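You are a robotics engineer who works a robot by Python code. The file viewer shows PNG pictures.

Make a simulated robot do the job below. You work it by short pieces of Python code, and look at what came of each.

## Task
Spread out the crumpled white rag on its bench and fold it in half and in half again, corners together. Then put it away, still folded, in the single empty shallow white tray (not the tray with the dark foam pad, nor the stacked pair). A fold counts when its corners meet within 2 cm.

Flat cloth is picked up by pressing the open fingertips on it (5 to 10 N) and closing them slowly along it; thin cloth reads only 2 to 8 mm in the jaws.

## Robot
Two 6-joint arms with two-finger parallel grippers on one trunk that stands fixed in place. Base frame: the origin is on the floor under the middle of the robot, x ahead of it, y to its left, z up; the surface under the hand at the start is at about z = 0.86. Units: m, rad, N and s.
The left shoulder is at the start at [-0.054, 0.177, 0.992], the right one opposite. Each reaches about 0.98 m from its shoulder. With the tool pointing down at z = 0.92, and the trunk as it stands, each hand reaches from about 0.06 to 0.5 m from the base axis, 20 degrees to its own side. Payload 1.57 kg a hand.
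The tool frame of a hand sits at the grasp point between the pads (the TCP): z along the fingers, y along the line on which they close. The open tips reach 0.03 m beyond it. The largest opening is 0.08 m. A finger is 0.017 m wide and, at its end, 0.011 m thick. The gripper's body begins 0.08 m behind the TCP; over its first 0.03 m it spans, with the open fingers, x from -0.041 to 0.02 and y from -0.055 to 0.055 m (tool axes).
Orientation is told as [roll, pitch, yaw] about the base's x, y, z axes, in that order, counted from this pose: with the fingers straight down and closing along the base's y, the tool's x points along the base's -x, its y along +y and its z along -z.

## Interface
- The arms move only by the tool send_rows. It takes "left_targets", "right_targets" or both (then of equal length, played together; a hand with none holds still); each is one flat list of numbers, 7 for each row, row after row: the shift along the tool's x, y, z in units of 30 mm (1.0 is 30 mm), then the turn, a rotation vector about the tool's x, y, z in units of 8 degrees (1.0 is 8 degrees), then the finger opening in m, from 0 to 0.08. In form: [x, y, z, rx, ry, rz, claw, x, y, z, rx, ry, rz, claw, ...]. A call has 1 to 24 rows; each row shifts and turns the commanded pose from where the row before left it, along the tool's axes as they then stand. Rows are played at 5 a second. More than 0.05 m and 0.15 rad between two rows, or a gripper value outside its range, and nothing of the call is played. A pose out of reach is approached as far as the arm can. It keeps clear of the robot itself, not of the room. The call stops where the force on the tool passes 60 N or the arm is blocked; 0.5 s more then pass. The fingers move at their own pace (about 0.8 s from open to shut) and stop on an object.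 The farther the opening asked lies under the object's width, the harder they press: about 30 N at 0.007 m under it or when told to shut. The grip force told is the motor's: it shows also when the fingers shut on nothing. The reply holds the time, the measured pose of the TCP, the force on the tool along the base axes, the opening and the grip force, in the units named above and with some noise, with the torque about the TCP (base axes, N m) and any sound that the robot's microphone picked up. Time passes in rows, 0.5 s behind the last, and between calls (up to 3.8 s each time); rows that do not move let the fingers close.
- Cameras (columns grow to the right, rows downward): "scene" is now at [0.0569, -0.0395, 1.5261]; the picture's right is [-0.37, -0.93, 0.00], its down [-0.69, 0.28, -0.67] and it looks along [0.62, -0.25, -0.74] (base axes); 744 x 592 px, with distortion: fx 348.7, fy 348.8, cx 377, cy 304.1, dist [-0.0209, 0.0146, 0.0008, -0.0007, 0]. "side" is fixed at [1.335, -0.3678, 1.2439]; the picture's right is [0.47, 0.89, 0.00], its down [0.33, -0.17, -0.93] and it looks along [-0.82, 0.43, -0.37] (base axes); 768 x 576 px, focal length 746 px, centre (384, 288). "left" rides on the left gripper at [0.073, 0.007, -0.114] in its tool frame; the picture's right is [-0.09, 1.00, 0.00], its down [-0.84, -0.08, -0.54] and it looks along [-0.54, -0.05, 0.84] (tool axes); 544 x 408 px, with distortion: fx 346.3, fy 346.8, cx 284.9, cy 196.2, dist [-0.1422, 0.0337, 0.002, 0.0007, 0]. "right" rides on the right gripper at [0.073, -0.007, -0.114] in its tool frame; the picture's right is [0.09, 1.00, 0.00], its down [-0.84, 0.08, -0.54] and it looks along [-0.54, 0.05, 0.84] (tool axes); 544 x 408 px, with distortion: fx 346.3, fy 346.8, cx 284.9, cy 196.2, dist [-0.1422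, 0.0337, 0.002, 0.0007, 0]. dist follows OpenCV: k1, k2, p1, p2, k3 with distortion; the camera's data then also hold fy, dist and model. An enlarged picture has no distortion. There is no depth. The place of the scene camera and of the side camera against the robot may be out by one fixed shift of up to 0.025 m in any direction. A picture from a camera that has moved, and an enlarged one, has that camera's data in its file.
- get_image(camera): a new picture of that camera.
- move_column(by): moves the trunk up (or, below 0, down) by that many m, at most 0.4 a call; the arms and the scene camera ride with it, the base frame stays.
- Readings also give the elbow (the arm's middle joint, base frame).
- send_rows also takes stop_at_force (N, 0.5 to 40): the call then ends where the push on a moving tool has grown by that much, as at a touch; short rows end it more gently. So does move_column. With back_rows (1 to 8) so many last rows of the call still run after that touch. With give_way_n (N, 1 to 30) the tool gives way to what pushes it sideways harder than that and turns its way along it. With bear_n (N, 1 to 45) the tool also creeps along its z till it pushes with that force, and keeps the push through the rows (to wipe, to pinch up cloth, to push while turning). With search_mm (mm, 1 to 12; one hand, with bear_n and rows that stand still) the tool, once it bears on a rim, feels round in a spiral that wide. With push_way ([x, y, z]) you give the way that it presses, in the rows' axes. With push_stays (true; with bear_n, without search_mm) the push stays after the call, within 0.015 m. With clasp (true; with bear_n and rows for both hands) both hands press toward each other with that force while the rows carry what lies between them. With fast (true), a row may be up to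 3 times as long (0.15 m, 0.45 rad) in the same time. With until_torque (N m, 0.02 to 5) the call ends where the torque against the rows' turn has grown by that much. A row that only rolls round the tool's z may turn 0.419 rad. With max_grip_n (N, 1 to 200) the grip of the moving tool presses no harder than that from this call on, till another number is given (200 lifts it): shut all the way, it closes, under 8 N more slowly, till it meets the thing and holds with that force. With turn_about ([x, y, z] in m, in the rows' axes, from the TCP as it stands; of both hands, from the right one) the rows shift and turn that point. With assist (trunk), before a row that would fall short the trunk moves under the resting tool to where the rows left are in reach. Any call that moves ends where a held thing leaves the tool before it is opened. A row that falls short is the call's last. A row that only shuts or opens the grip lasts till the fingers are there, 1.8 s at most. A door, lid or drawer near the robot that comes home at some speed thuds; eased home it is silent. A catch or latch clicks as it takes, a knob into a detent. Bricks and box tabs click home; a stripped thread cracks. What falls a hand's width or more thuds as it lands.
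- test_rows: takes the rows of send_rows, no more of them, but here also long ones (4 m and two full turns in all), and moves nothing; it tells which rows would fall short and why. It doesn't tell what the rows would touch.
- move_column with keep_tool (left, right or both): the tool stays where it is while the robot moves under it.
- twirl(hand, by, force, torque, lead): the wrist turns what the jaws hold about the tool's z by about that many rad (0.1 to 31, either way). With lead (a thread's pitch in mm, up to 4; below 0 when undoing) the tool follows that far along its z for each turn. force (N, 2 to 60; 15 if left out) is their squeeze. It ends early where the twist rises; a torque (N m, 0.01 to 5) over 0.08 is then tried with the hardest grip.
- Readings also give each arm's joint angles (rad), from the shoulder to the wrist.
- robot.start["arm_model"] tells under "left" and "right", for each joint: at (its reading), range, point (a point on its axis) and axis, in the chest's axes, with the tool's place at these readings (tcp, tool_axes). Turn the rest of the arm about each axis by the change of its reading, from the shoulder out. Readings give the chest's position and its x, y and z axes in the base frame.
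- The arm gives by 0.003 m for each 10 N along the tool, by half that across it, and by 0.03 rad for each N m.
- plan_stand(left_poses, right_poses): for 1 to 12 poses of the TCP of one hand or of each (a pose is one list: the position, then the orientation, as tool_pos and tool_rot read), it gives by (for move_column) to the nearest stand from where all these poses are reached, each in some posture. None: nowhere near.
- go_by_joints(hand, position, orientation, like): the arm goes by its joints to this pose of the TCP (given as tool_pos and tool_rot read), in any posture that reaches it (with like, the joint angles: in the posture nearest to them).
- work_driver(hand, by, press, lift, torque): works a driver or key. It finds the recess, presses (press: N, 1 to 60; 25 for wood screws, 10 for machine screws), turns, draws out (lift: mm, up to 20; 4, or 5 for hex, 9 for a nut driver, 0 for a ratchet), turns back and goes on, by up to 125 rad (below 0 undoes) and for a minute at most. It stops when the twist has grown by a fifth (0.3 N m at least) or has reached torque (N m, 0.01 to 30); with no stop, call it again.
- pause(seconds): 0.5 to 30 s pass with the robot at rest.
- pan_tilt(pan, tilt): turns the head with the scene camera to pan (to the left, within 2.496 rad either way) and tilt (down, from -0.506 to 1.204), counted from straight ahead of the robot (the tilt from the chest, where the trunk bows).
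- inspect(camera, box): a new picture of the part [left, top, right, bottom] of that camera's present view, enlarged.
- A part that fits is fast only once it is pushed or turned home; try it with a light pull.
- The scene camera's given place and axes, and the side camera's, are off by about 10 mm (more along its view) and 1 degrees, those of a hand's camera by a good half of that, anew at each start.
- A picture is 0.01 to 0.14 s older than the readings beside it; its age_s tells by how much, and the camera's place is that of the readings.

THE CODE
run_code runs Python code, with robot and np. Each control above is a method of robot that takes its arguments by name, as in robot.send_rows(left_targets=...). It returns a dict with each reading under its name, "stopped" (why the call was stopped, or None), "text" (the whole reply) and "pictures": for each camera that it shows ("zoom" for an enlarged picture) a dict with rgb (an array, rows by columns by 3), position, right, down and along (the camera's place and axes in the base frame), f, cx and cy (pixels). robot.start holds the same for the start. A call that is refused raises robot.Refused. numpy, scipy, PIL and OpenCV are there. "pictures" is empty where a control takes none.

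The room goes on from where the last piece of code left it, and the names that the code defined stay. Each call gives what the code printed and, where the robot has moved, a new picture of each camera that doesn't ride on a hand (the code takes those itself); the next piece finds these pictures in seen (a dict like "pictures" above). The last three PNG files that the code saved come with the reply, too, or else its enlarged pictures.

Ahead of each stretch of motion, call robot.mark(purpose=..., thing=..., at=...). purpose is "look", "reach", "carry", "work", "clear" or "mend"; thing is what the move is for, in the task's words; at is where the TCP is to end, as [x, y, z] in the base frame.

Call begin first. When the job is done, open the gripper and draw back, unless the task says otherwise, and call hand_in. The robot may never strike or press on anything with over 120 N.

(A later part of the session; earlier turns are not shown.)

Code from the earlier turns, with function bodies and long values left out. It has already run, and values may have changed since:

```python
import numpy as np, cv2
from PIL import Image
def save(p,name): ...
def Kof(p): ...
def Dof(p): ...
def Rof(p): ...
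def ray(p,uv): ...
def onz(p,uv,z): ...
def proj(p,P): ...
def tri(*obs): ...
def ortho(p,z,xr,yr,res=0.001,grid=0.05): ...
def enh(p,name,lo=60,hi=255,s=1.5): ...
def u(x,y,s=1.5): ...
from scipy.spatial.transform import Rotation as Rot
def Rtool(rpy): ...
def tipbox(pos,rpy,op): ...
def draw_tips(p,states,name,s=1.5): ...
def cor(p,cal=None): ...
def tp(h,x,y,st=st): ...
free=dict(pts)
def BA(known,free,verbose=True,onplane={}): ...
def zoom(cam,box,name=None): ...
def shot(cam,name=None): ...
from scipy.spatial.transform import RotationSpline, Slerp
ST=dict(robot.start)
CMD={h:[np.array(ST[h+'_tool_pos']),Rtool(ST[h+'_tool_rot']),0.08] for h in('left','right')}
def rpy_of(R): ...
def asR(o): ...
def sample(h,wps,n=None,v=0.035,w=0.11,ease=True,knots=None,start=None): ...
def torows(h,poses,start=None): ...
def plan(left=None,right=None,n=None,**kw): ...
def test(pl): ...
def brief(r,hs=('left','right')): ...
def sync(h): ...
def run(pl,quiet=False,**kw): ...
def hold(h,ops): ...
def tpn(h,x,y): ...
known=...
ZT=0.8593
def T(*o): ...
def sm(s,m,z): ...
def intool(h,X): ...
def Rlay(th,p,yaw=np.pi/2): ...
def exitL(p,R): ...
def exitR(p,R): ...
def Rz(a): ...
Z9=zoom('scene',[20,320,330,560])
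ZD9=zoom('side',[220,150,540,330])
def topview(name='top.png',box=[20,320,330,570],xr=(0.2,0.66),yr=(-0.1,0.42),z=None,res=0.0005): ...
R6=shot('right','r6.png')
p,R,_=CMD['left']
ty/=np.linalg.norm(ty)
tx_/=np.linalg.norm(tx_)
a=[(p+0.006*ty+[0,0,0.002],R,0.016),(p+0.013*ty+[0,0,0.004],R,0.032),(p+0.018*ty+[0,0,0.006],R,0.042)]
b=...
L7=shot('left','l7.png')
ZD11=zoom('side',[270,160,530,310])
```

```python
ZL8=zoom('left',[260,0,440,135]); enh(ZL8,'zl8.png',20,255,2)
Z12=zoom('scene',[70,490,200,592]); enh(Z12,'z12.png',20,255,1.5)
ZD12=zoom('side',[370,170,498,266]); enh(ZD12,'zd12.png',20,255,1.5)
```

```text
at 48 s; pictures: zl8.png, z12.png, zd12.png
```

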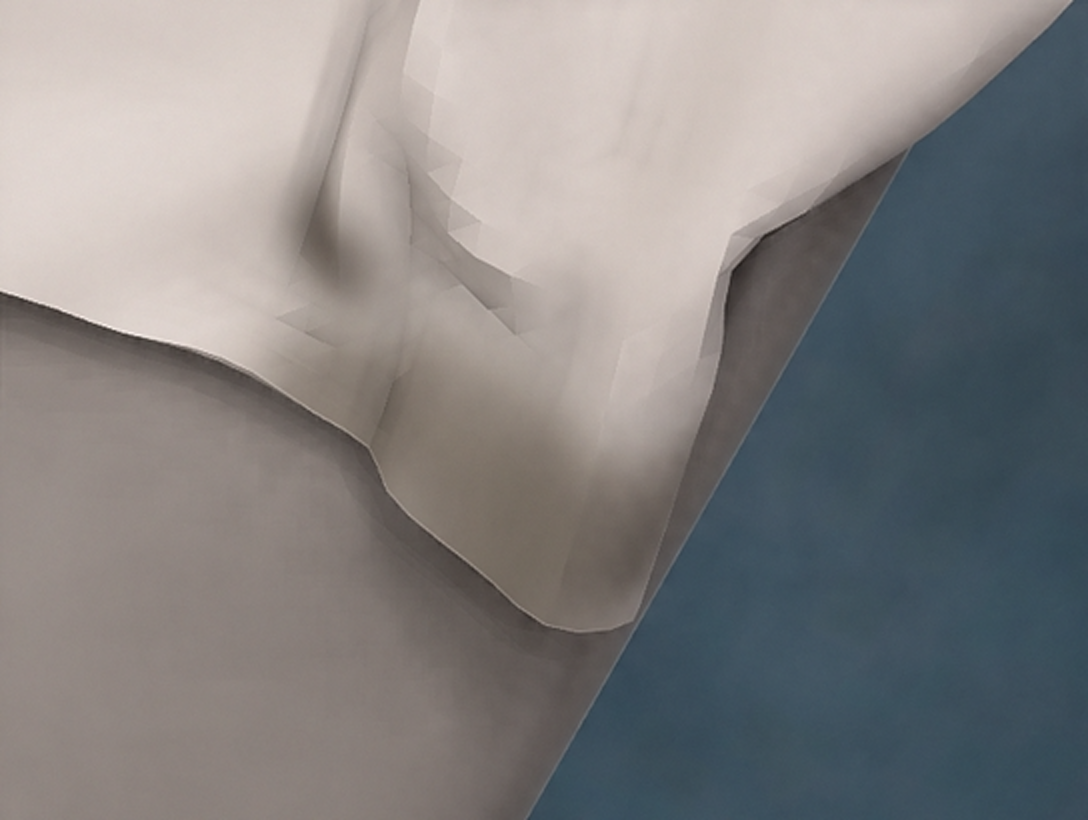

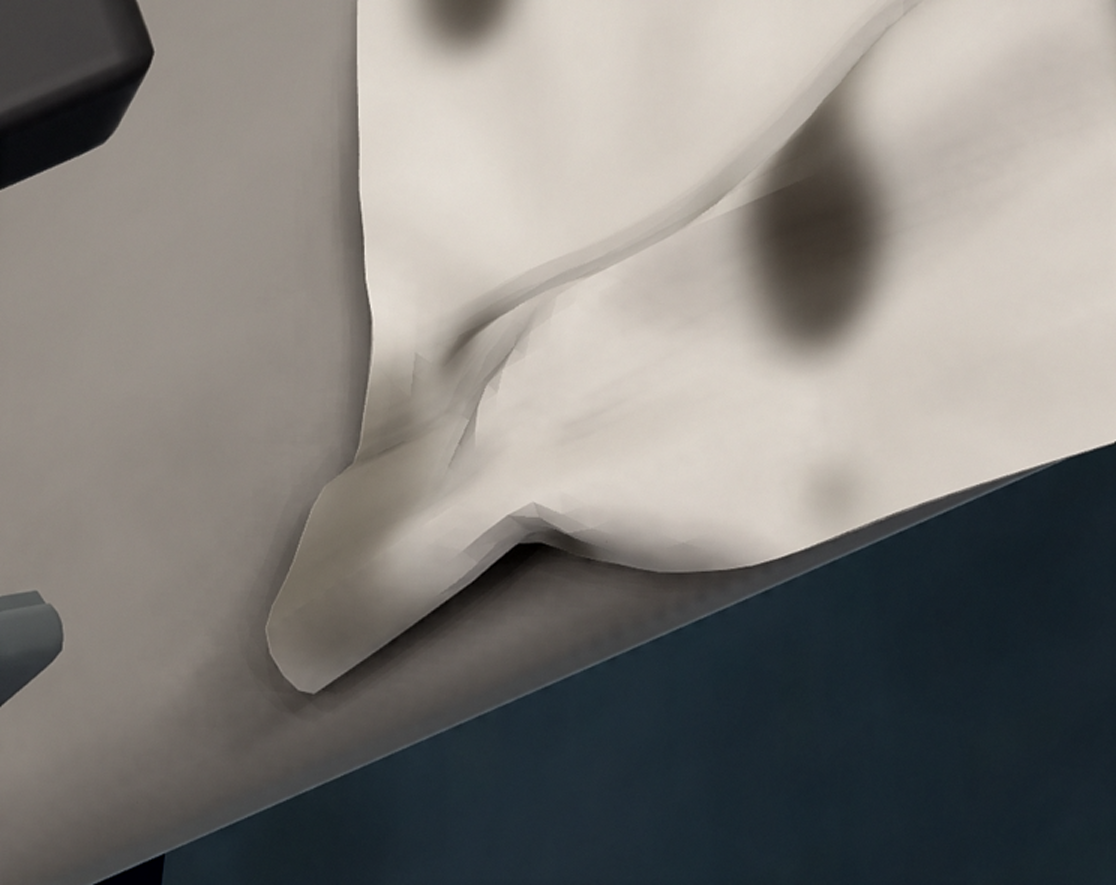

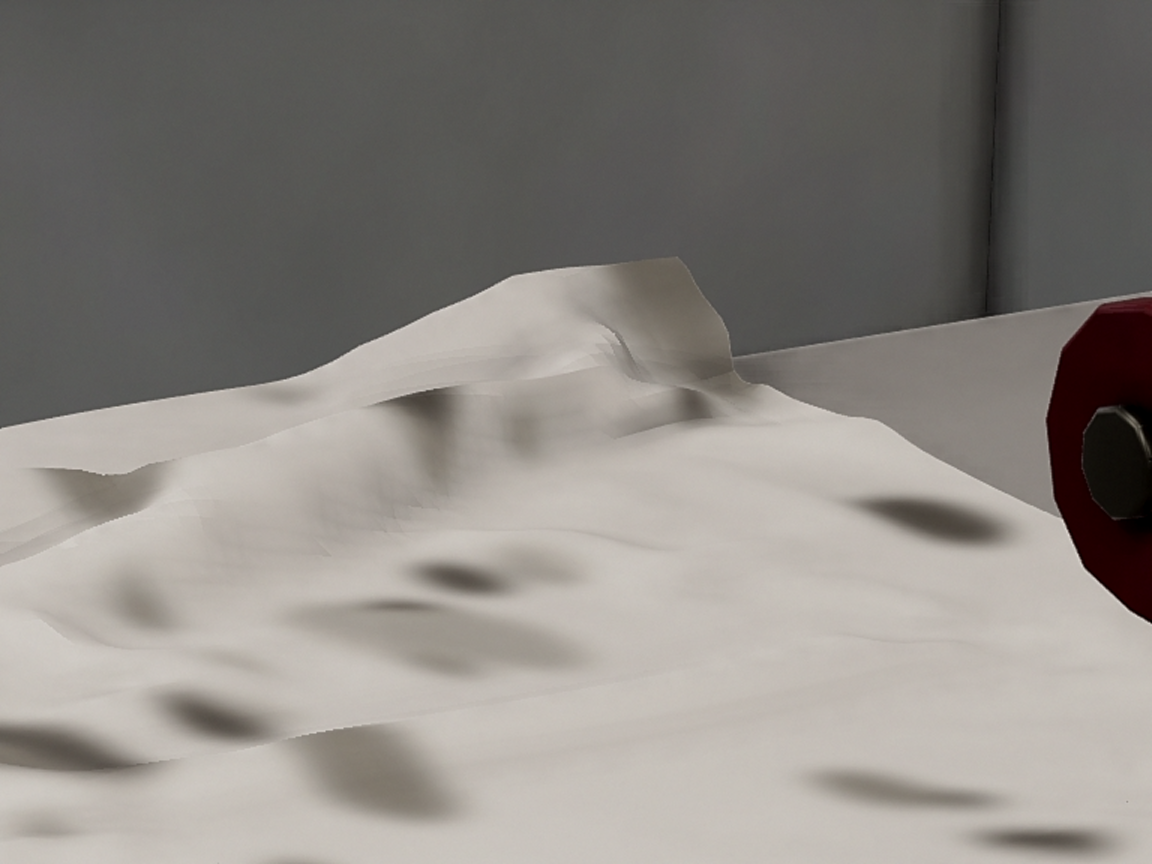

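```python
for nm,o in {'B':[(Z12,u(314,692)),(ZL8,u(634,620,2))],'mount':[(Z12,u(266,630)),(ZL8,u(544,625,2)),(ZD12,u(679,257))],'valley':[(Z12,u(357,460)),(ZL8,u(370,446,2)),(ZD12,u(737,375))],'v2':[(Z12,u(323,487)),(ZL8,u(387,490,2)),(ZD12,u(728,328))],'arch':[(Z12,u(535,541)),(ZL8,u(733,272,2))],'arch2':[(Z12,u(531,503)),(ZL8,u(730,236,2)),(ZD12,u(515,276))],'spot':[(Z12,u(828,492)),(ZD12,u(277,396))]}.items():
    X,e=T(*o); print(nm,X.round(4),e)
print('edge rays (x at z=ZT, dx/dz)')
for nm,p,uv in [('left',ZL8,u(527,819,2)),('left',ZL8,u(910,148,2)),('left',L7,(255,310)),('side',ZD12,u(1100,299)),('side',ZD12,u(780,350)),('side',ZD11,u(20,444)),('scene',Z12,u(100,882)),('scene',Z12,u(700,615)),('right',R6,(362,290)),('right',R6,(415,10))]:
    X=onz(cor(p),uv,ZT); d=ray(cor(p),uv); print(nm,X.round(4),round(d[0]/d[2],2))
Z13=zoom('scene',[430,370,554,470]); enh(Z13,'z13.png',0,255,1.5)
```

```text
B [0.2621 0.3024 0.8649] [array([-10.4,   6.9]), array([  1.4, -10.4])]
mount [0.2704 0.3014 0.8804] [array([-6. ,  2.2]), array([ 5.6, -7.8]), array([ 2.4, -0.3])]
valley [0.2969 0.2983 0.864 ] [array([-6.5,  5. ]), array([ 2.2, -9.6]), array([ 1.9, -0.5])]
v2 [0.2922 0.299  0.872 ] [array([-5.8,  3. ]), array([ 3.9, -8.2]), array([ 2.1, -0.3])]
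arch [0.2708 0.2674 0.8647] [array([-6. ,  6.2]), array([-0.8, -8.8])]
arch2 [0.2726 0.2611 0.8816] [array([-10.9,   3.2]), array([ 3.1, -8.4]), array([-2.8,  2.9])]
spot [0.2599 0.2179 0.8617] [array([4.2, 0.2]), array([ 2.7, -1.5])]
edge rays (x at z=ZT, dx/dz)
left [0.2601 0.3354 0.8593] 0.09
left [0.2601 0.2534 0.8593] 0.09
left [0.2569 0.5943 0.8593] 0.1
side [0.2729 0.3994 0.8593] 2.86
side [0.2732 0.3227 0.8593] 2.86
side [ 0.2733 -0.018   0.8593] 2.86
scene [0.2495 0.3339 0.8593] -0.3
scene [0.2504 0.2409 0.8593] -0.3
right [0.2399 0.0668 0.8593] -0.46
right [ 0.2441 -0.0569  0.8593] -0.49
at 48 s; pictures: z13.png
```

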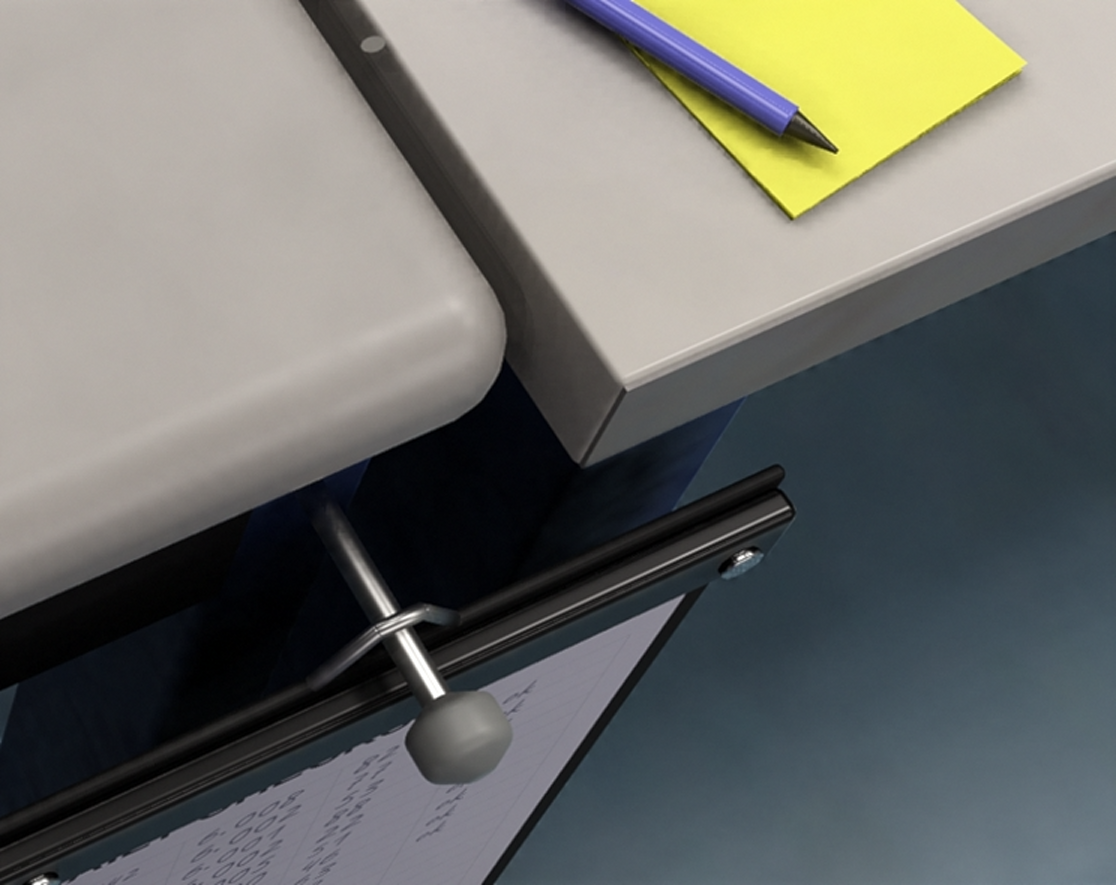

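```python
free['mount']=[(Z12,u(266,630)),(ZL8,u(544,625,2)),(ZD12,u(679,257))]
free['valley']=[(Z12,u(357,460)),(ZL8,u(370,446,2)),(ZD12,u(737,375))]
free['v2']=[(Z12,u(323,487)),(ZL8,u(387,490,2)),(ZD12,u(728,328))]
free['B3']=[(Z12,u(314,692)),(ZL8,u(634,620,2))]
Z9['cam']='scene'
free['Dflat']=[(Z9,u(868,121)),(ZD11,u(502,713)),(R6,(104,82))]
free['Aflat']=[(Z9,u(295,339)),(ZD9,u(1118,499))]
P=BA(known,free,onplane={'Dflat':ZT+0.002,'redNR':ZT+0.002,'Aflat':ZT+0.002})
for k in ['mount','valley','v2','B3','Dflat','Aflat']: print(k,P[k].round(4))
for nm,p,uv in [('left',ZL8,u(527,819,2)),('left',ZL8,u(910,148,2))]: print(onz(cor(p),uv,ZT-0.018))
for th in (0.8,1.0):
  for az in (0,-0.4,-0.7):
    Rg=Rz(az)@Rlay(th,0)
    print(th,az,test({'left':[(np.array([0.22,0.31,0.93]),Rg,0.04),(np.array([0.25,0.29,0.885]),Rg,0.04),(np.array([0.215,0.315,0.885]),Rg,0.0)]}))
```

```text
scene [ 0.0132  0.0048  0.0141  0.0009 -0.0021 -0.0116]
side [-0.009   0.0115 -0.0142  0.0138  0.0007  0.0006]
left [ 0.0012 -0.0026 -0.0078  0.0048  0.0116 -0.0034]
right [-0.0002  0.0025 -0.0018 -0.0036 -0.0044  0.0015]
left [ 0.2 -0.5 -1.6  0.5  1.2 -0.3]
known scene [ 1.7 -1.2]
known scene [ 1.3 -0.1]
known scene [-1.2  1.3]
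known scene [ 1.6 -0.2]
known side [1.3 0.1]
known side [ 1.3 -0.2]
K left [ 0.2 -1.5]
foamFL scene [-1.4 -0.2]
trayNL left [-1.8 -2.4]
trayNL scene [-0.3 -1.5]
s1 right [-0.1  1.2]
s2 right [-0.4  1.3]
B3 left [ 0.1 -1.9]
Dflat right [-1.1  1.4]
Aflat scene [1.4 0.4]
Aflat side [52.3 -7.8]
mount [0.2703 0.3026 0.8793]
valley [0.2972 0.2992 0.8631]
v2 [0.2923 0.3001 0.871 ]
B3 [0.262  0.3021 0.865 ]
Dflat [0.5729 0.0199 0.8601]
Aflat [0.5486 0.3372 0.8605]
[0.25842525 0.34367616 0.8413    ]
[0.25841225 0.25478223 0.8413    ]
0.8 0 left hand would fall short: row 1, 2, 3 (row 1: the arm would meet the robot's body; short by 0.012 m and 0.105 rad; no clear posture reaches the last pose from here; it does with the tool turned by [-0.175, 0.0, -0.192] rad about the base axes; with assist the robot looks for a place from which the rows are in reach)
0.8 -0.4 left hand would fall short: row 1, 2, 3 (row 1: the arm would meet the robot's body; short by 0.027 m and 0.349 rad; another posture of the arm reaches the last pose; with assist the robot looks for a place from which the rows are in reach)
0.8 -0.7 left hand would fall short: row 1, 2, 3 (row 1: the arm would meet the robot's body; short by 0.033 m and 0.541 rad; another posture of the arm reaches the last pose; with assist the robot looks for a place from which the rows are in reach)
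1.0 0 left hand would fall short: row 1, 2, 3 (row 1: the arm would meet the robot's body; short by 0.019 m and 0.209 rad; no clear posture reaches the last pose from here; it does with the tool turned by [-0.105, 0.192, -0.157] rad about the base axes; with assist the robot looks for a place from which the rows are in reach)
1.0 -0.4 left hand would fall short: row 1, 2, 3 (row 1: the arm would meet the robot's body; short by 0.034 m and 0.489 rad; the last pose is in reach with the trunk moved by -0.05 m; with assist the robot looks for a place from which the rows are in reach)
1.0 -0.7 left hand would fall short: row 1, 2, 3 (row 1: the arm would meet the robot's body; short by 0.039 m and 0.698 rad; another posture of the arm reaches the last pose; with assist the robot looks for a place from which the rows are in reach)
at 48 s; pictures: scene, side
```

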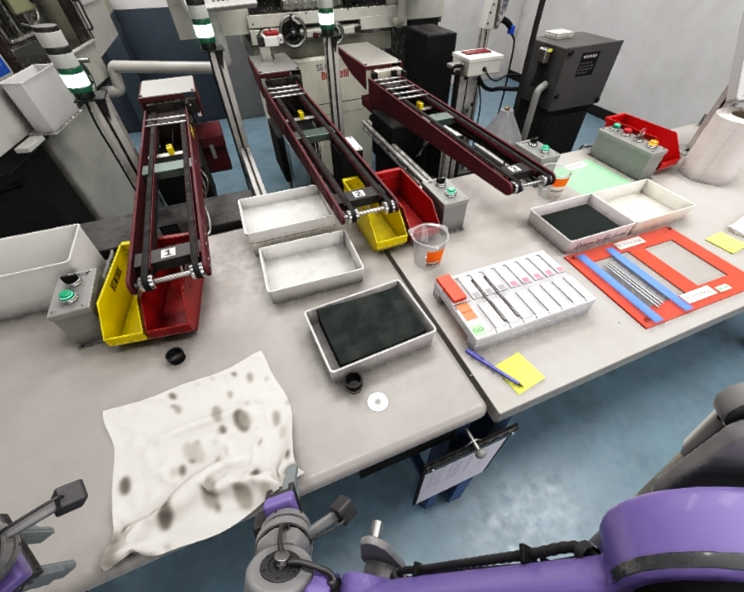

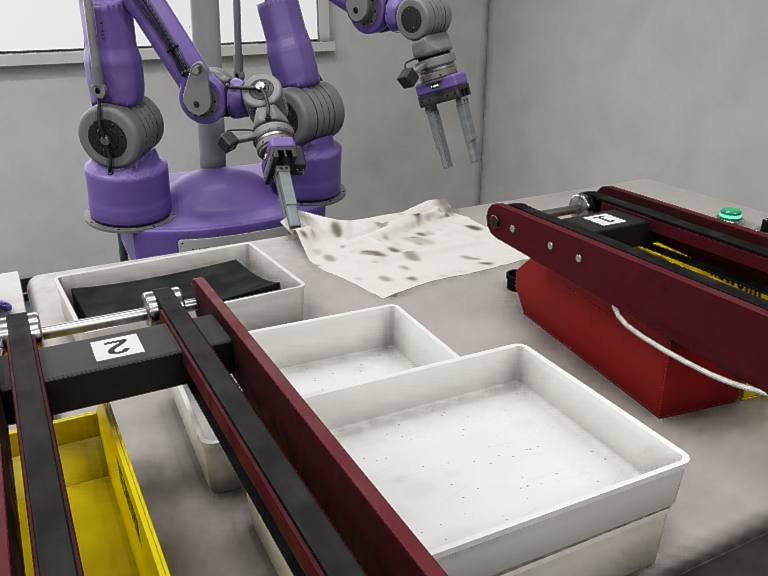

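```python
free.pop('Aflat'); free.pop('trayNL')
P=BA(known,free,onplane={'Dflat':ZT+0.002,'redNR':ZT+0.002})
for k in ['mount','valley','v2','B3','Dflat']: print(k,P[k].round(4))
print(ST['left_joint angles'],ST['right_joint angles'])
def Rx(a): return Rot.from_euler('x',a).as_matrix()
def Ry(a): return Rot.from_euler('y',a).as_matrix()
def tsteps(h,wps,n=12,**kw): return test({h:sample(h,wps,n=n,ease=False)})
for nm,Rg in [('cam near',Rx(-0.85)@Rtool([0,0,0])),('cam far',Rx(-0.85)@Rtool([0,0,3.13]))]:
    print(nm,tsteps('left',[([0.275,0.36,0.93],Rg,0.04),([0.275,0.31,0.885],Rg,0.04),([0.245,0.335,0.885],Rg,0.0)]))
for th in (0.5,0.6,0.7,0.8):
    print(th,tsteps('right',[([0.24,0.02,0.885],Rlay(th,0.1),0.0),([0.22,0.025,0.875],Rlay(th,0.1),0.0)],n=4))
for th in (0.4,0.5,0.6):
    print('L',th,tsteps('left',[([0.24,0.31,0.885],Rlay(th,0),0.0),([0.22,0.32,0.875],Rlay(th,0),0.0)],n=6))
```

```text
scene [ 0.0147  0.0046  0.0146  0.0013 -0.     -0.0121]
side [-0.009   0.0143 -0.0128  0.0109  0.0012 -0.0024]
left [ 0.0011 -0.0023 -0.0087  0.0047  0.0107 -0.003 ]
right [-0.0003  0.0025 -0.0018 -0.0034 -0.005   0.0017]
left [ 0.2 -0.5 -1.7  0.5  1.1 -0.3]
known scene [ 1.5 -1. ]
known scene [-1.5  1.5]
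known scene [ 1.2 -0.3]
known side [ 1.3 -0.1]
known side [1.5 0.1]
F left [0.5 1.3]
K left [-0.  -1.5]
foamNL left [-0.4 -1.3]
s1 right [-0.2  1.2]
s2 right [-0.5  1.2]
B3 left [ 0.  -1.6]
Dflat right [-1.3  1.2]
mount [0.27   0.3023 0.8799]
valley [0.2969 0.299  0.8636]
v2 [0.292  0.2999 0.8716]
B3 [0.2617 0.3019 0.8656]
Dflat [0.5727 0.0198 0.8602]
[0.389, -0.396, 0.0, 1.861, -0.017, 1.141, 1.662] [-0.942, -0.023, 0.0, 2.569, -0.881, 1.171, -0.38]
cam near left hand would fall short: row 10, 11, 12 (row 10: joint 5 at its end (1 is at the shoulder); short by 0.004 m and 0.087 rad; no clear posture reaches the last pose from here; it does with the tool turned by [0.262, 0.0, 0.0] rad about the base axes; with assist the robot looks for a place from which the rows are in reach)
cam far left hand would fall short: row 10, 11, 12 (row 10: joint 5 at its end (1 is at the shoulder); short by 0.009 m and 0.157 rad; no clear posture reaches the last pose from here; it does with the tool turned by [0.262, 0.0, 0.0] rad about the base axes; with assist the robot looks for a place from which the rows are in reach)
0.5 every row is in reach
0.6 every row is in reach
0.7 every row is in reach
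0.8 every row is in reach
L 0.4 every row is in reach
L 0.5 every row is in reach
L 0.6 every row is in reach
at 48 s; pictures: scene, side
```

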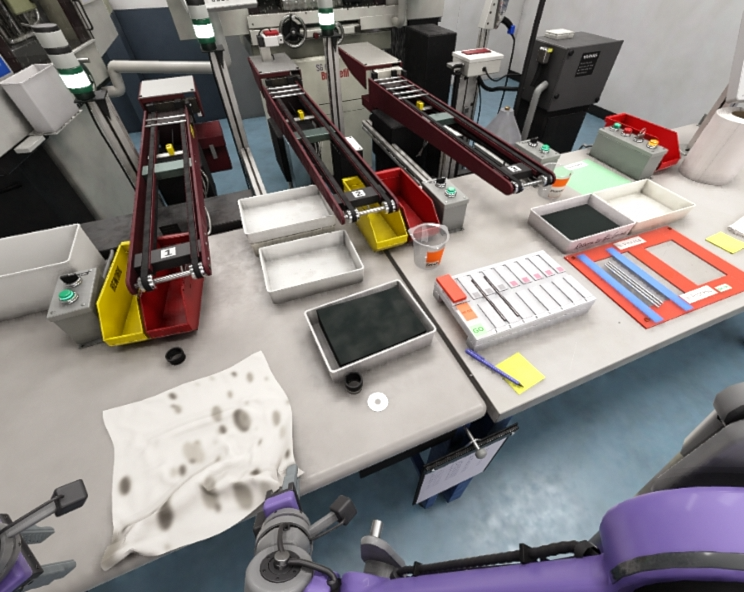

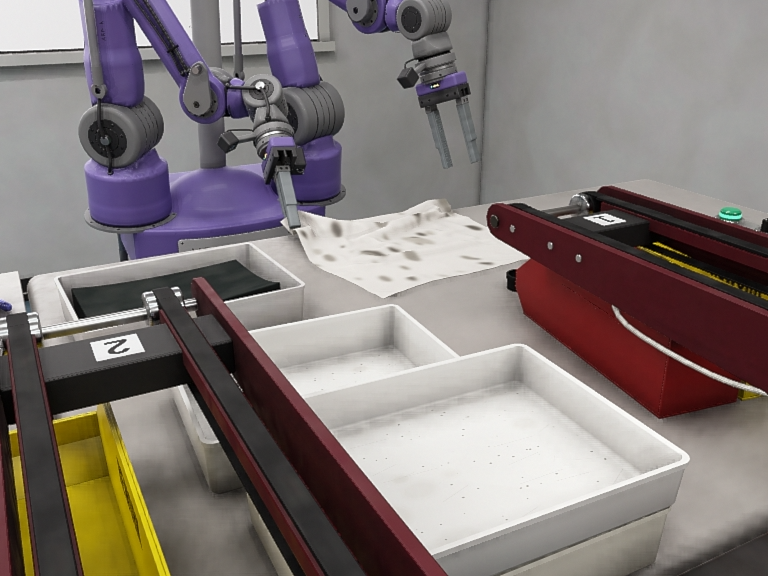

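```python
for az in (-1.57,-1.3,-1.05,-0.8):
  for side in (1,-1):
    out=[]
    for th in (0.65,0.75,0.85,0.95):
        Rg=Rz(az)@Ry(-th)@Rtool([0,0,side*np.pi/2])
        tip=np.array([0.275,0.29,0.868]); tcp=tip-0.03*Rg[:,2]
        tx=tsteps('left',[(tcp+[-0.0,0.04,0.02],Rg,0.04),(tcp,Rg,0.04),(tcp+[-0.035,0.025,0],Rg,0.0)],n=16)
        out.append('ok' if 'every row' in tx else tx[tx.find('(row'):][:60])
    print(az,side,out)
```

```text
-1.57 1 ['ok', 'ok', '(row 14: joint 5 at its end (1 is at the shoulder); short by', '(row 13: joint 5 at its end (1 is at the shoulder); short by']
-1.57 -1 ['ok', 'ok', '(row 13: joint 5 at its end (1 is at the shoulder); short by', '(row 12: joint 5 at its end (1 is at the shoulder); short by']
-1.3 1 ['ok', 'ok', 'ok', '(row 16: joint 5 at its end (1 is at the shoulder); short by']
-1.3 -1 ['ok', 'ok', 'ok', '(row 16: joint 5 at its end (1 is at the shoulder); short by']
-1.05 1 ['ok', 'ok', 'ok', 'ok']
-1.05 -1 ['ok', 'ok', 'ok', 'ok']
-0.8 1 ['ok', 'ok', "(row 7: the arm would meet the robot's body; short by 0.004 ", "(row 7: the arm would meet the robot's body; short by 0.006 "]
-0.8 -1 ['(row 15: joint 6 at its end (1 is at the shoulder); short by', 'ok', 'ok', 'ok']
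at 48 s; pictures: scene, side
```

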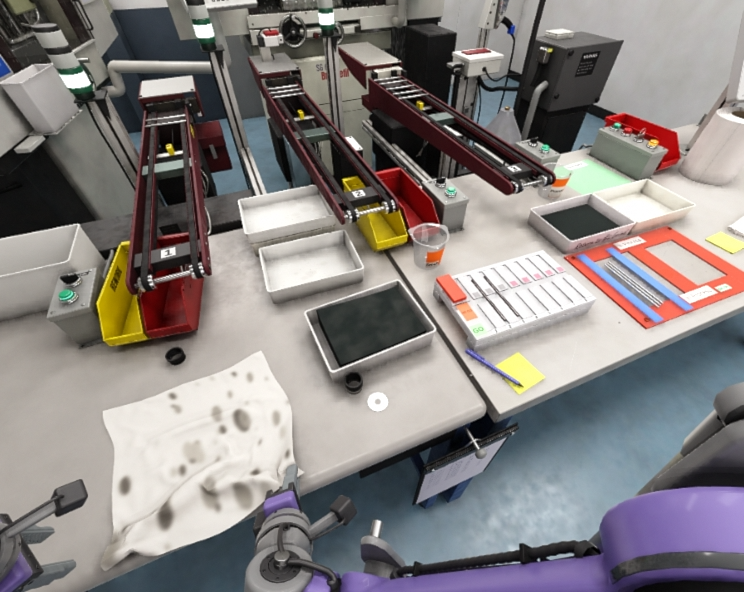

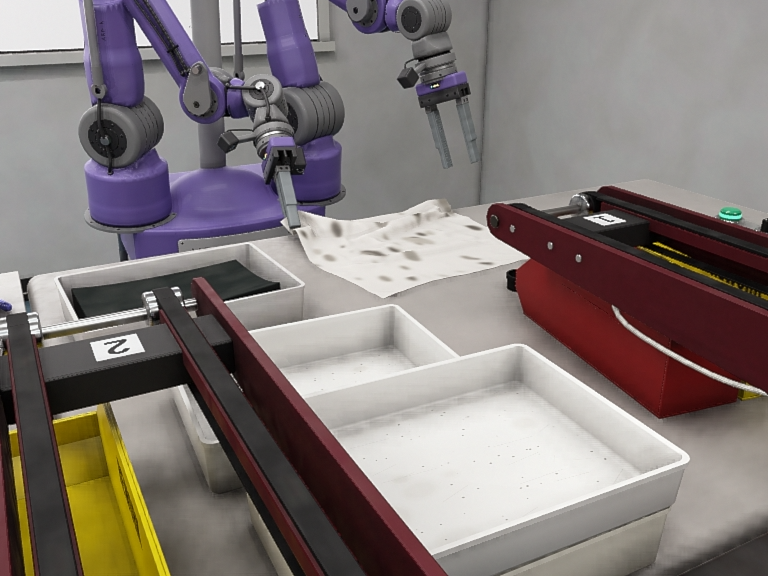

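```python
Rg=Rz(-1.33)@Ry(-0.85)@Rtool([0,0,np.pi/2]); print(Rg.round(3))
def tcp_low(edge,R,op,sg=1): return np.array(edge)-0.03*R[:,2]-sg*op/2*R[:,1]
hd_=Rg[:,2].copy(); hd_[2]=0; hd_/=np.linalg.norm(hd_)
E0=np.array([0.2765,0.302,0.870])
pre=tcp_low(E0-0.014*hd_+[0,0,0.001],Rg,0.036); print(pre)
pl=plan(left=[(pre+[0,0.012,0.03],Rg,0.036),(pre,Rg,0.036)],w=0.13,v=0.02)
tx=test(pl); print(len(pl['left']),tx)
if 'every row' in tx:
    robot.mark(purpose='reach',thing='near left corner of the rag',at=[float(x) for x in tcp_low(E0+0.016*hd_,Rg,0.036)])
    r=run(pl)
    ZL9=zoom('left',[190,50,450,245]); enh(ZL9,'zl9.png',0,255,2)
    Z14=zoom('scene',[60,490,190,592]); enh(Z14,'z14.png',20,255,1.5)
    ZD14=zoom('side',[390,160,518,256]); enh(ZD14,'zd14.png',20,255,1.5)
```

```text
[[-0.971 -0.157  0.179]
 [-0.238  0.641 -0.73 ]
 [-0.    -0.751 -0.66 ]]
[0.27061949 0.32594727 0.90432254]
18 every row is in reach
t 51.9 stopped None
  left [0.2685, 0.3251, 0.9047] [-0.848, -0.004, 0.246] F [0.7, 0.6, 1.1] open 0.0367 grip 0.1
at 52 s; pictures: scene, side, zl9.png, z14.png, zd14.png
```

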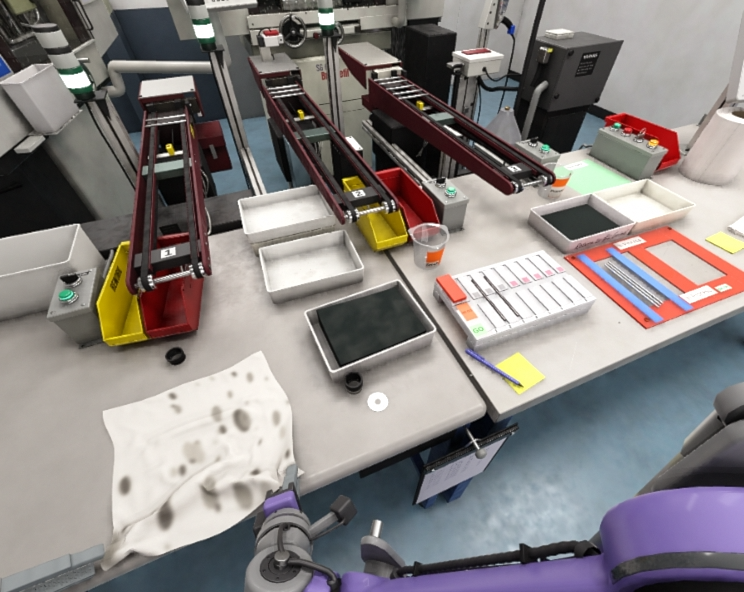

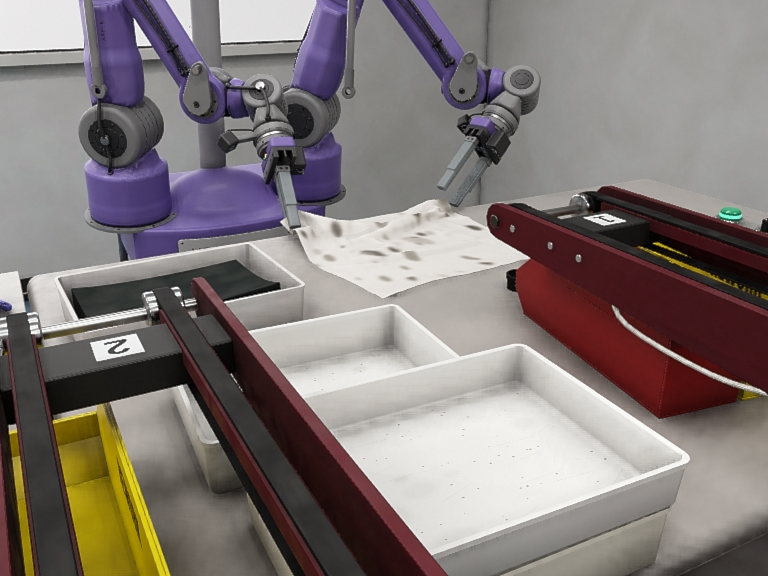

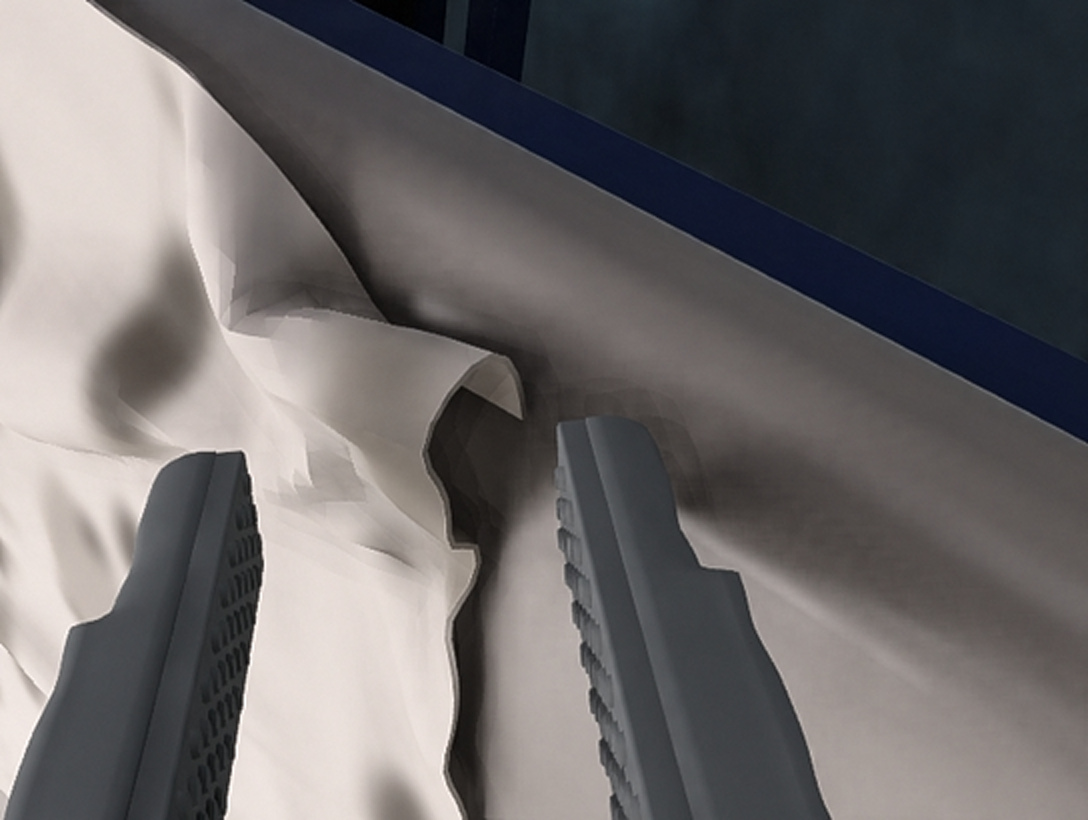

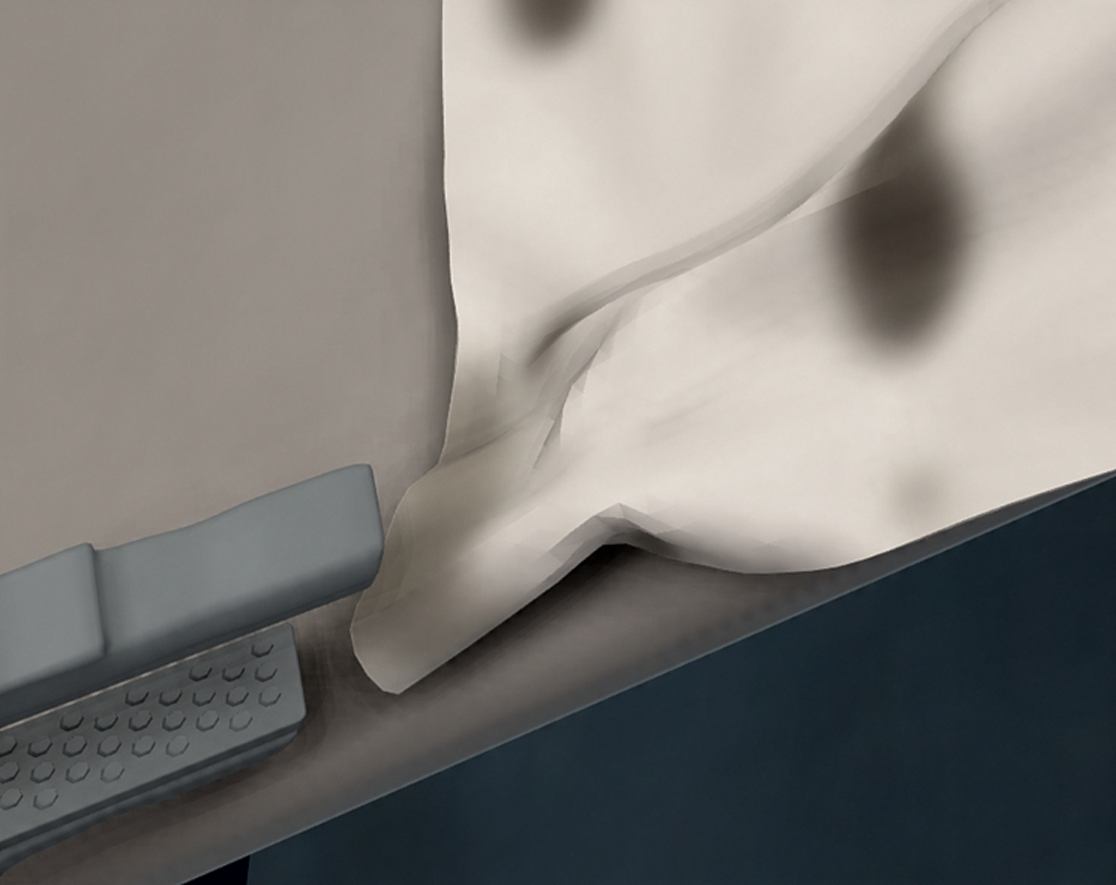

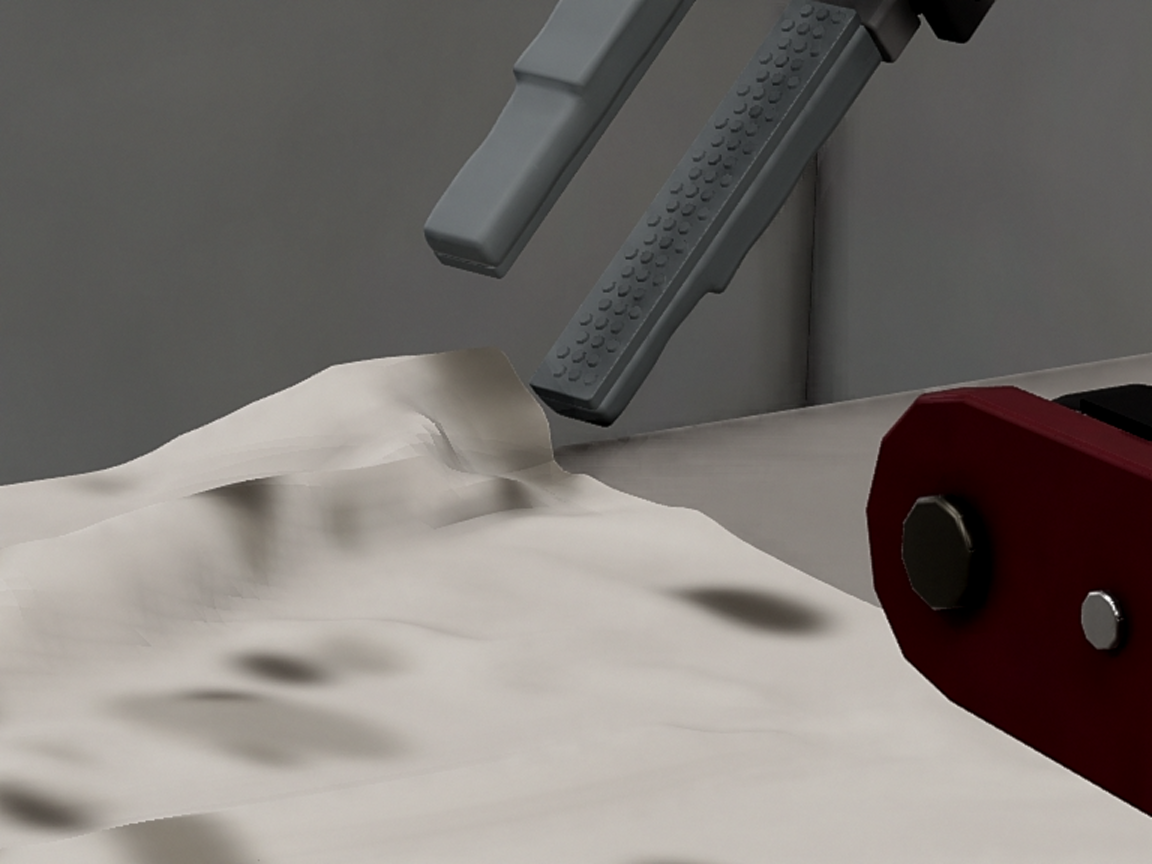

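```python
for nm,o in {'mount':[(Z14,u(352,630)),(ZL9,u(428,455,2)),(ZD14,u(502,350))],'v2':[(Z14,u(408,487)),(ZL9,u(452,545,2)),(ZD14,u(549,420))],'valley':[(Z14,u(441,462)),(ZL9,u(477,548,2)),(ZD14,u(555,462))],'outer':[(Z14,u(399,692)),(ZL9,u(497,354,2))],
 'padnear':[(Z14,u(304,717)),(ZL9,u(558,424,2))],'padfar':[(Z14,u(290,623)),(ZL9,u(556,500,2))]}.items():
    X,e=T(*o); print(nm,X.round(4),e)
print(tpn('left',1,1).round(4),tpn('left',-1,1).round(4))
for z in (0.852,0.856,0.86,0.864): print(z,onz(cor(ZL9),u(523,418,2),z).round(4))
for y in (0.296,0.30,0.303):
    out=[]
    for q in [(523,418),(518,375),(497,354),(465,380),(440,418),(428,455),(445,505),(452,545),(477,548)]:
        d=ray(cor(ZL9),u(*q,2)); o=cor(ZL9)['position']; X=o+d*(y-o[1])/d[1]; out.append((round(X[0],4),round(X[2],4)))
    print(y,np.array(out).tolist())
```

```text
mount [0.2703 0.3024 0.8795] [array([-0.4, -0.9]), array([ 0.7, -0.5]), array([-0.8, -0. ])]
v2 [0.2919 0.3    0.871 ] [array([0.5, 1.4]), array([-0.6,  1.6]), array([-0.5,  0.7])]
valley [0.2965 0.2987 0.8641] [array([0.3, 0.5]), array([-0.2,  0.5]), array([-0.3,  0.3])]
outer [0.2613 0.3006 0.8673] [array([ 0.1, -0.2]), array([ 0.1, -0.2])]
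padnear [0.263  0.314  0.8699] [array([-0.1, -0.5]), array([ 0.1, -0.5])]
padfar [0.2762 0.316  0.8703] [array([5.7, 6.9]), array([-1.6,  9.1])]
[0.2629 0.313  0.8711] [0.2794 0.3172 0.8711]
0.852 [0.2817 0.2936 0.852 ]
0.856 [0.2781 0.2969 0.856 ]
0.86 [0.2745 0.3002 0.86  ]
0.864 [0.2708 0.3036 0.864 ]
0.296 [[0.279, 0.8549], [0.271, 0.8573], [0.2658, 0.8621], [0.2677, 0.8676], [0.272, 0.8715], [0.2772, 0.8731], [0.2878, 0.8688], [0.2964, 0.8665], [0.2998, 0.861]]
0.3 [[0.2747, 0.8597], [0.267, 0.862], [0.262, 0.8666], [0.2638, 0.8719], [0.2679, 0.8757], [0.273, 0.8772], [0.2831, 0.8731], [0.2914, 0.8708], [0.2947, 0.8655]]
0.303 [[0.2714, 0.8633], [0.2639, 0.8655], [0.2591, 0.87], [0.2608, 0.8751], [0.2648, 0.8788], [0.2698, 0.8803], [0.2796, 0.8763], [0.2876, 0.8741], [0.2908, 0.8689]]
at 52 s; pictures: none, as the robot has not moved
```

```python
E1=np.array([0.2765,0.305,0.8692]); E2=np.array([0.2795,0.2855,0.870])
ps=[(tcp_low(E1+[-0.001,0.005,0],Rg,0.036),Rg,0.036),(tcp_low(E1*0.75+E2*0.25,Rg,0.036),Rg,0.036),(tcp_low(E1*0.3+E2*0.7,Rg,0.033),Rg,0.033),(tcp_low(E2,Rg,0.028),Rg,0.028)]
for k,op in enumerate([0.02,0.012,0.004,0.0,0.0]):
    E=E2+[0,0,0.0015*(k+1)]
    prev=[0.028,0.02,0.012,0.004,0.002][k]
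    ps.append((tcp_low(E,Rg,(op+prev)/2),Rg,op))
r=run({'left':ps})
ZL10=zoom('left',[190,50,450,245]); enh(ZL10,'zl10.png',0,255,2)
Z15=zoom('scene',[60,490,190,592]); enh(Z15,'z15.png',20,255,1.5)
```

```text
t 53.9 stopped None
  left [0.2728, 0.3047, 0.8974] [-0.845, -0.003, 0.245] F [-0.2, 0.8, 0.5] open 0.002 grip 30.1
at 54 s; pictures: scene, side, zl10.png, z15.png
```

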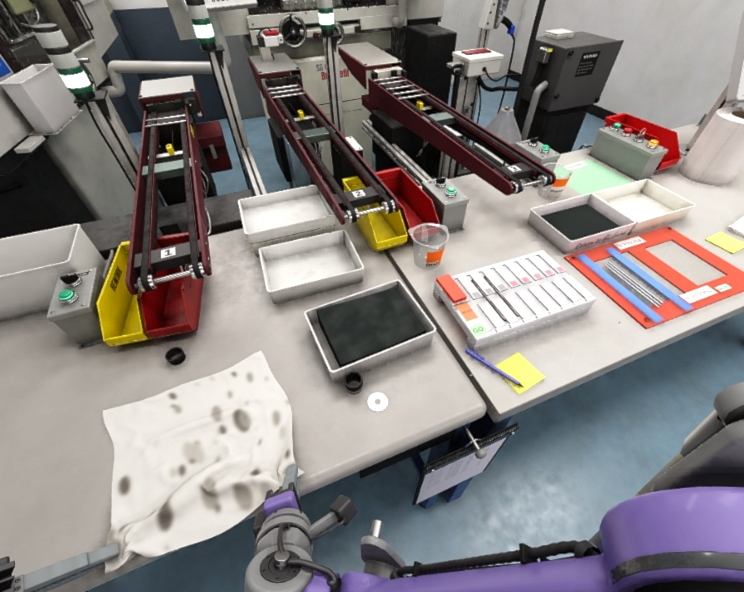

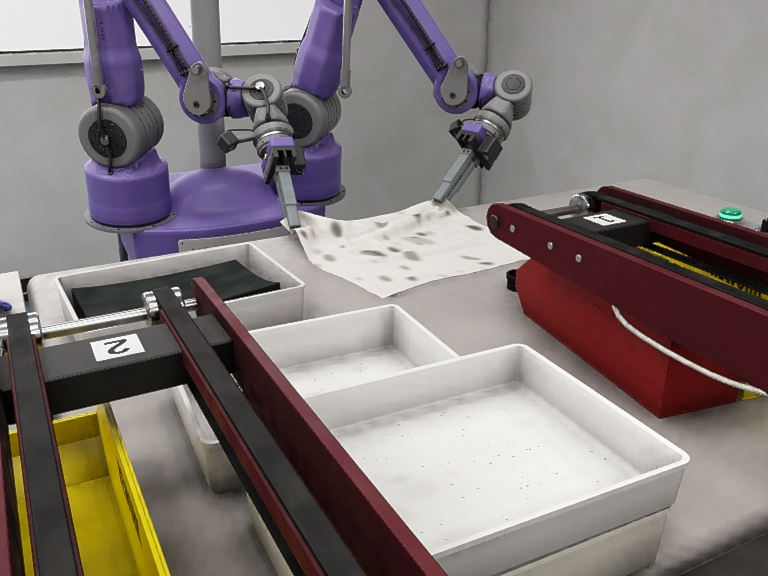

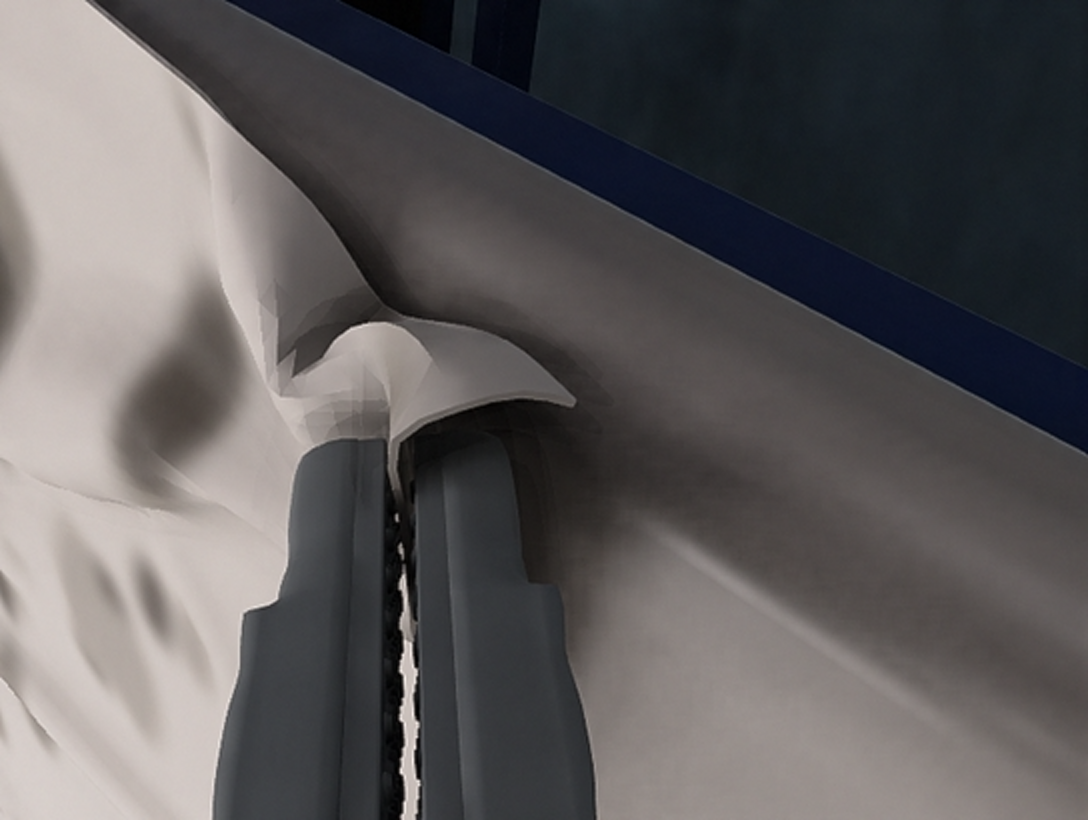

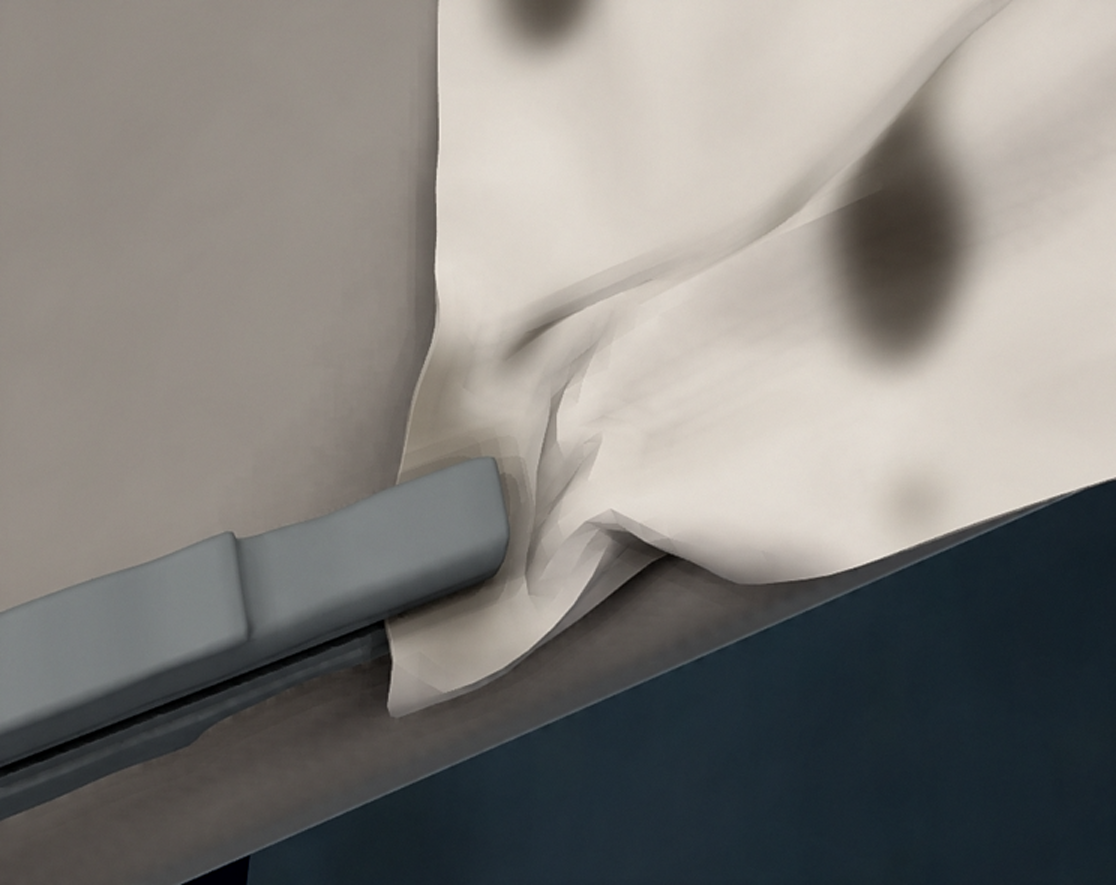

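```python
def frame(zdir,xhint):
    z=np.array(zdir,float); z/=np.linalg.norm(z); x=np.array(xhint,float); x-=z*(x@z); x/=np.linalg.norm(x); return np.stack([x,np.cross(z,x),z],1)
def fromtip(t,R): return np.array(t)-0.03*R[:,2]
def fromexit(e,R): return np.array(e)-R@np.array([-0.0085,0,0.003])
RLtop=frame([0.25,-0.85,-0.46],[-0.45,0,0.9]); RRtop=Rlay(0.4,0.15)
RLmid=Slerp([0,1],Rot.from_matrix([Rg,RLtop]))(0.55).as_matrix()
print(RLtop.round(2))
pl=plan(left=[(fromtip([0.31,0.31,0.93],Rg),Slerp([0,1],Rot.from_matrix([Rg,RLtop]))(0.2).as_matrix(),0.0),(fromtip([0.42,0.314,1.045],RLmid),RLmid,0.0),(fromtip([0.568,0.316,1.172],RLtop),RLtop,0.0)],
        right=[(fromexit([0.292,0.043,0.952],Rlay(0.72,0.1)),Rlay(0.72,0.1),0.0),(fromexit([0.412,0.046,1.076],Rlay(0.55,0.13)),Rlay(0.55,0.13),0.0),(fromexit([0.568,0.047,1.205],RRtop),RRtop,0.0)],n=20,knots=[3.2,6,7.5])
print([round(float(np.linalg.norm(a[0]+0.03*a[1][:,2]-exitR(b[0],b[1]))),3) for a,b in zip(pl['left'],pl['right'])])
tx=test(pl); print(tx)
if 'every row' in tx:
    robot.mark(purpose='work',thing='white rag: lift by both corners to take out the ridge and skew',at=[0.568,0.039,1.205])
    r=run(pl)
```

```text
[[-0.37 -0.89  0.25]
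 [-0.52 -0.02 -0.85]
 [ 0.77 -0.45 -0.46]]
[0.264, 0.265, 0.266, 0.267, 0.268, 0.269, 0.269, 0.269, 0.27, 0.27, 0.27, 0.27, 0.27, 0.271, 0.271, 0.271, 0.271, 0.271, 0.271, 0.271]
every row is in reach
t 58.5 stopped None
  left [0.5598, 0.3413, 1.1858] [-0.778, 0.873, 0.954] F [-0.2, -0.8, 0.1] open 0.002 grip 29.7
  right [0.5651, 0.0386, 1.2099] [-0.408, 0.141, 1.508] F [-0.1, -0.2, -0.2] open 0.0017 grip 29.3
at 59 s; pictures: scene, side
```

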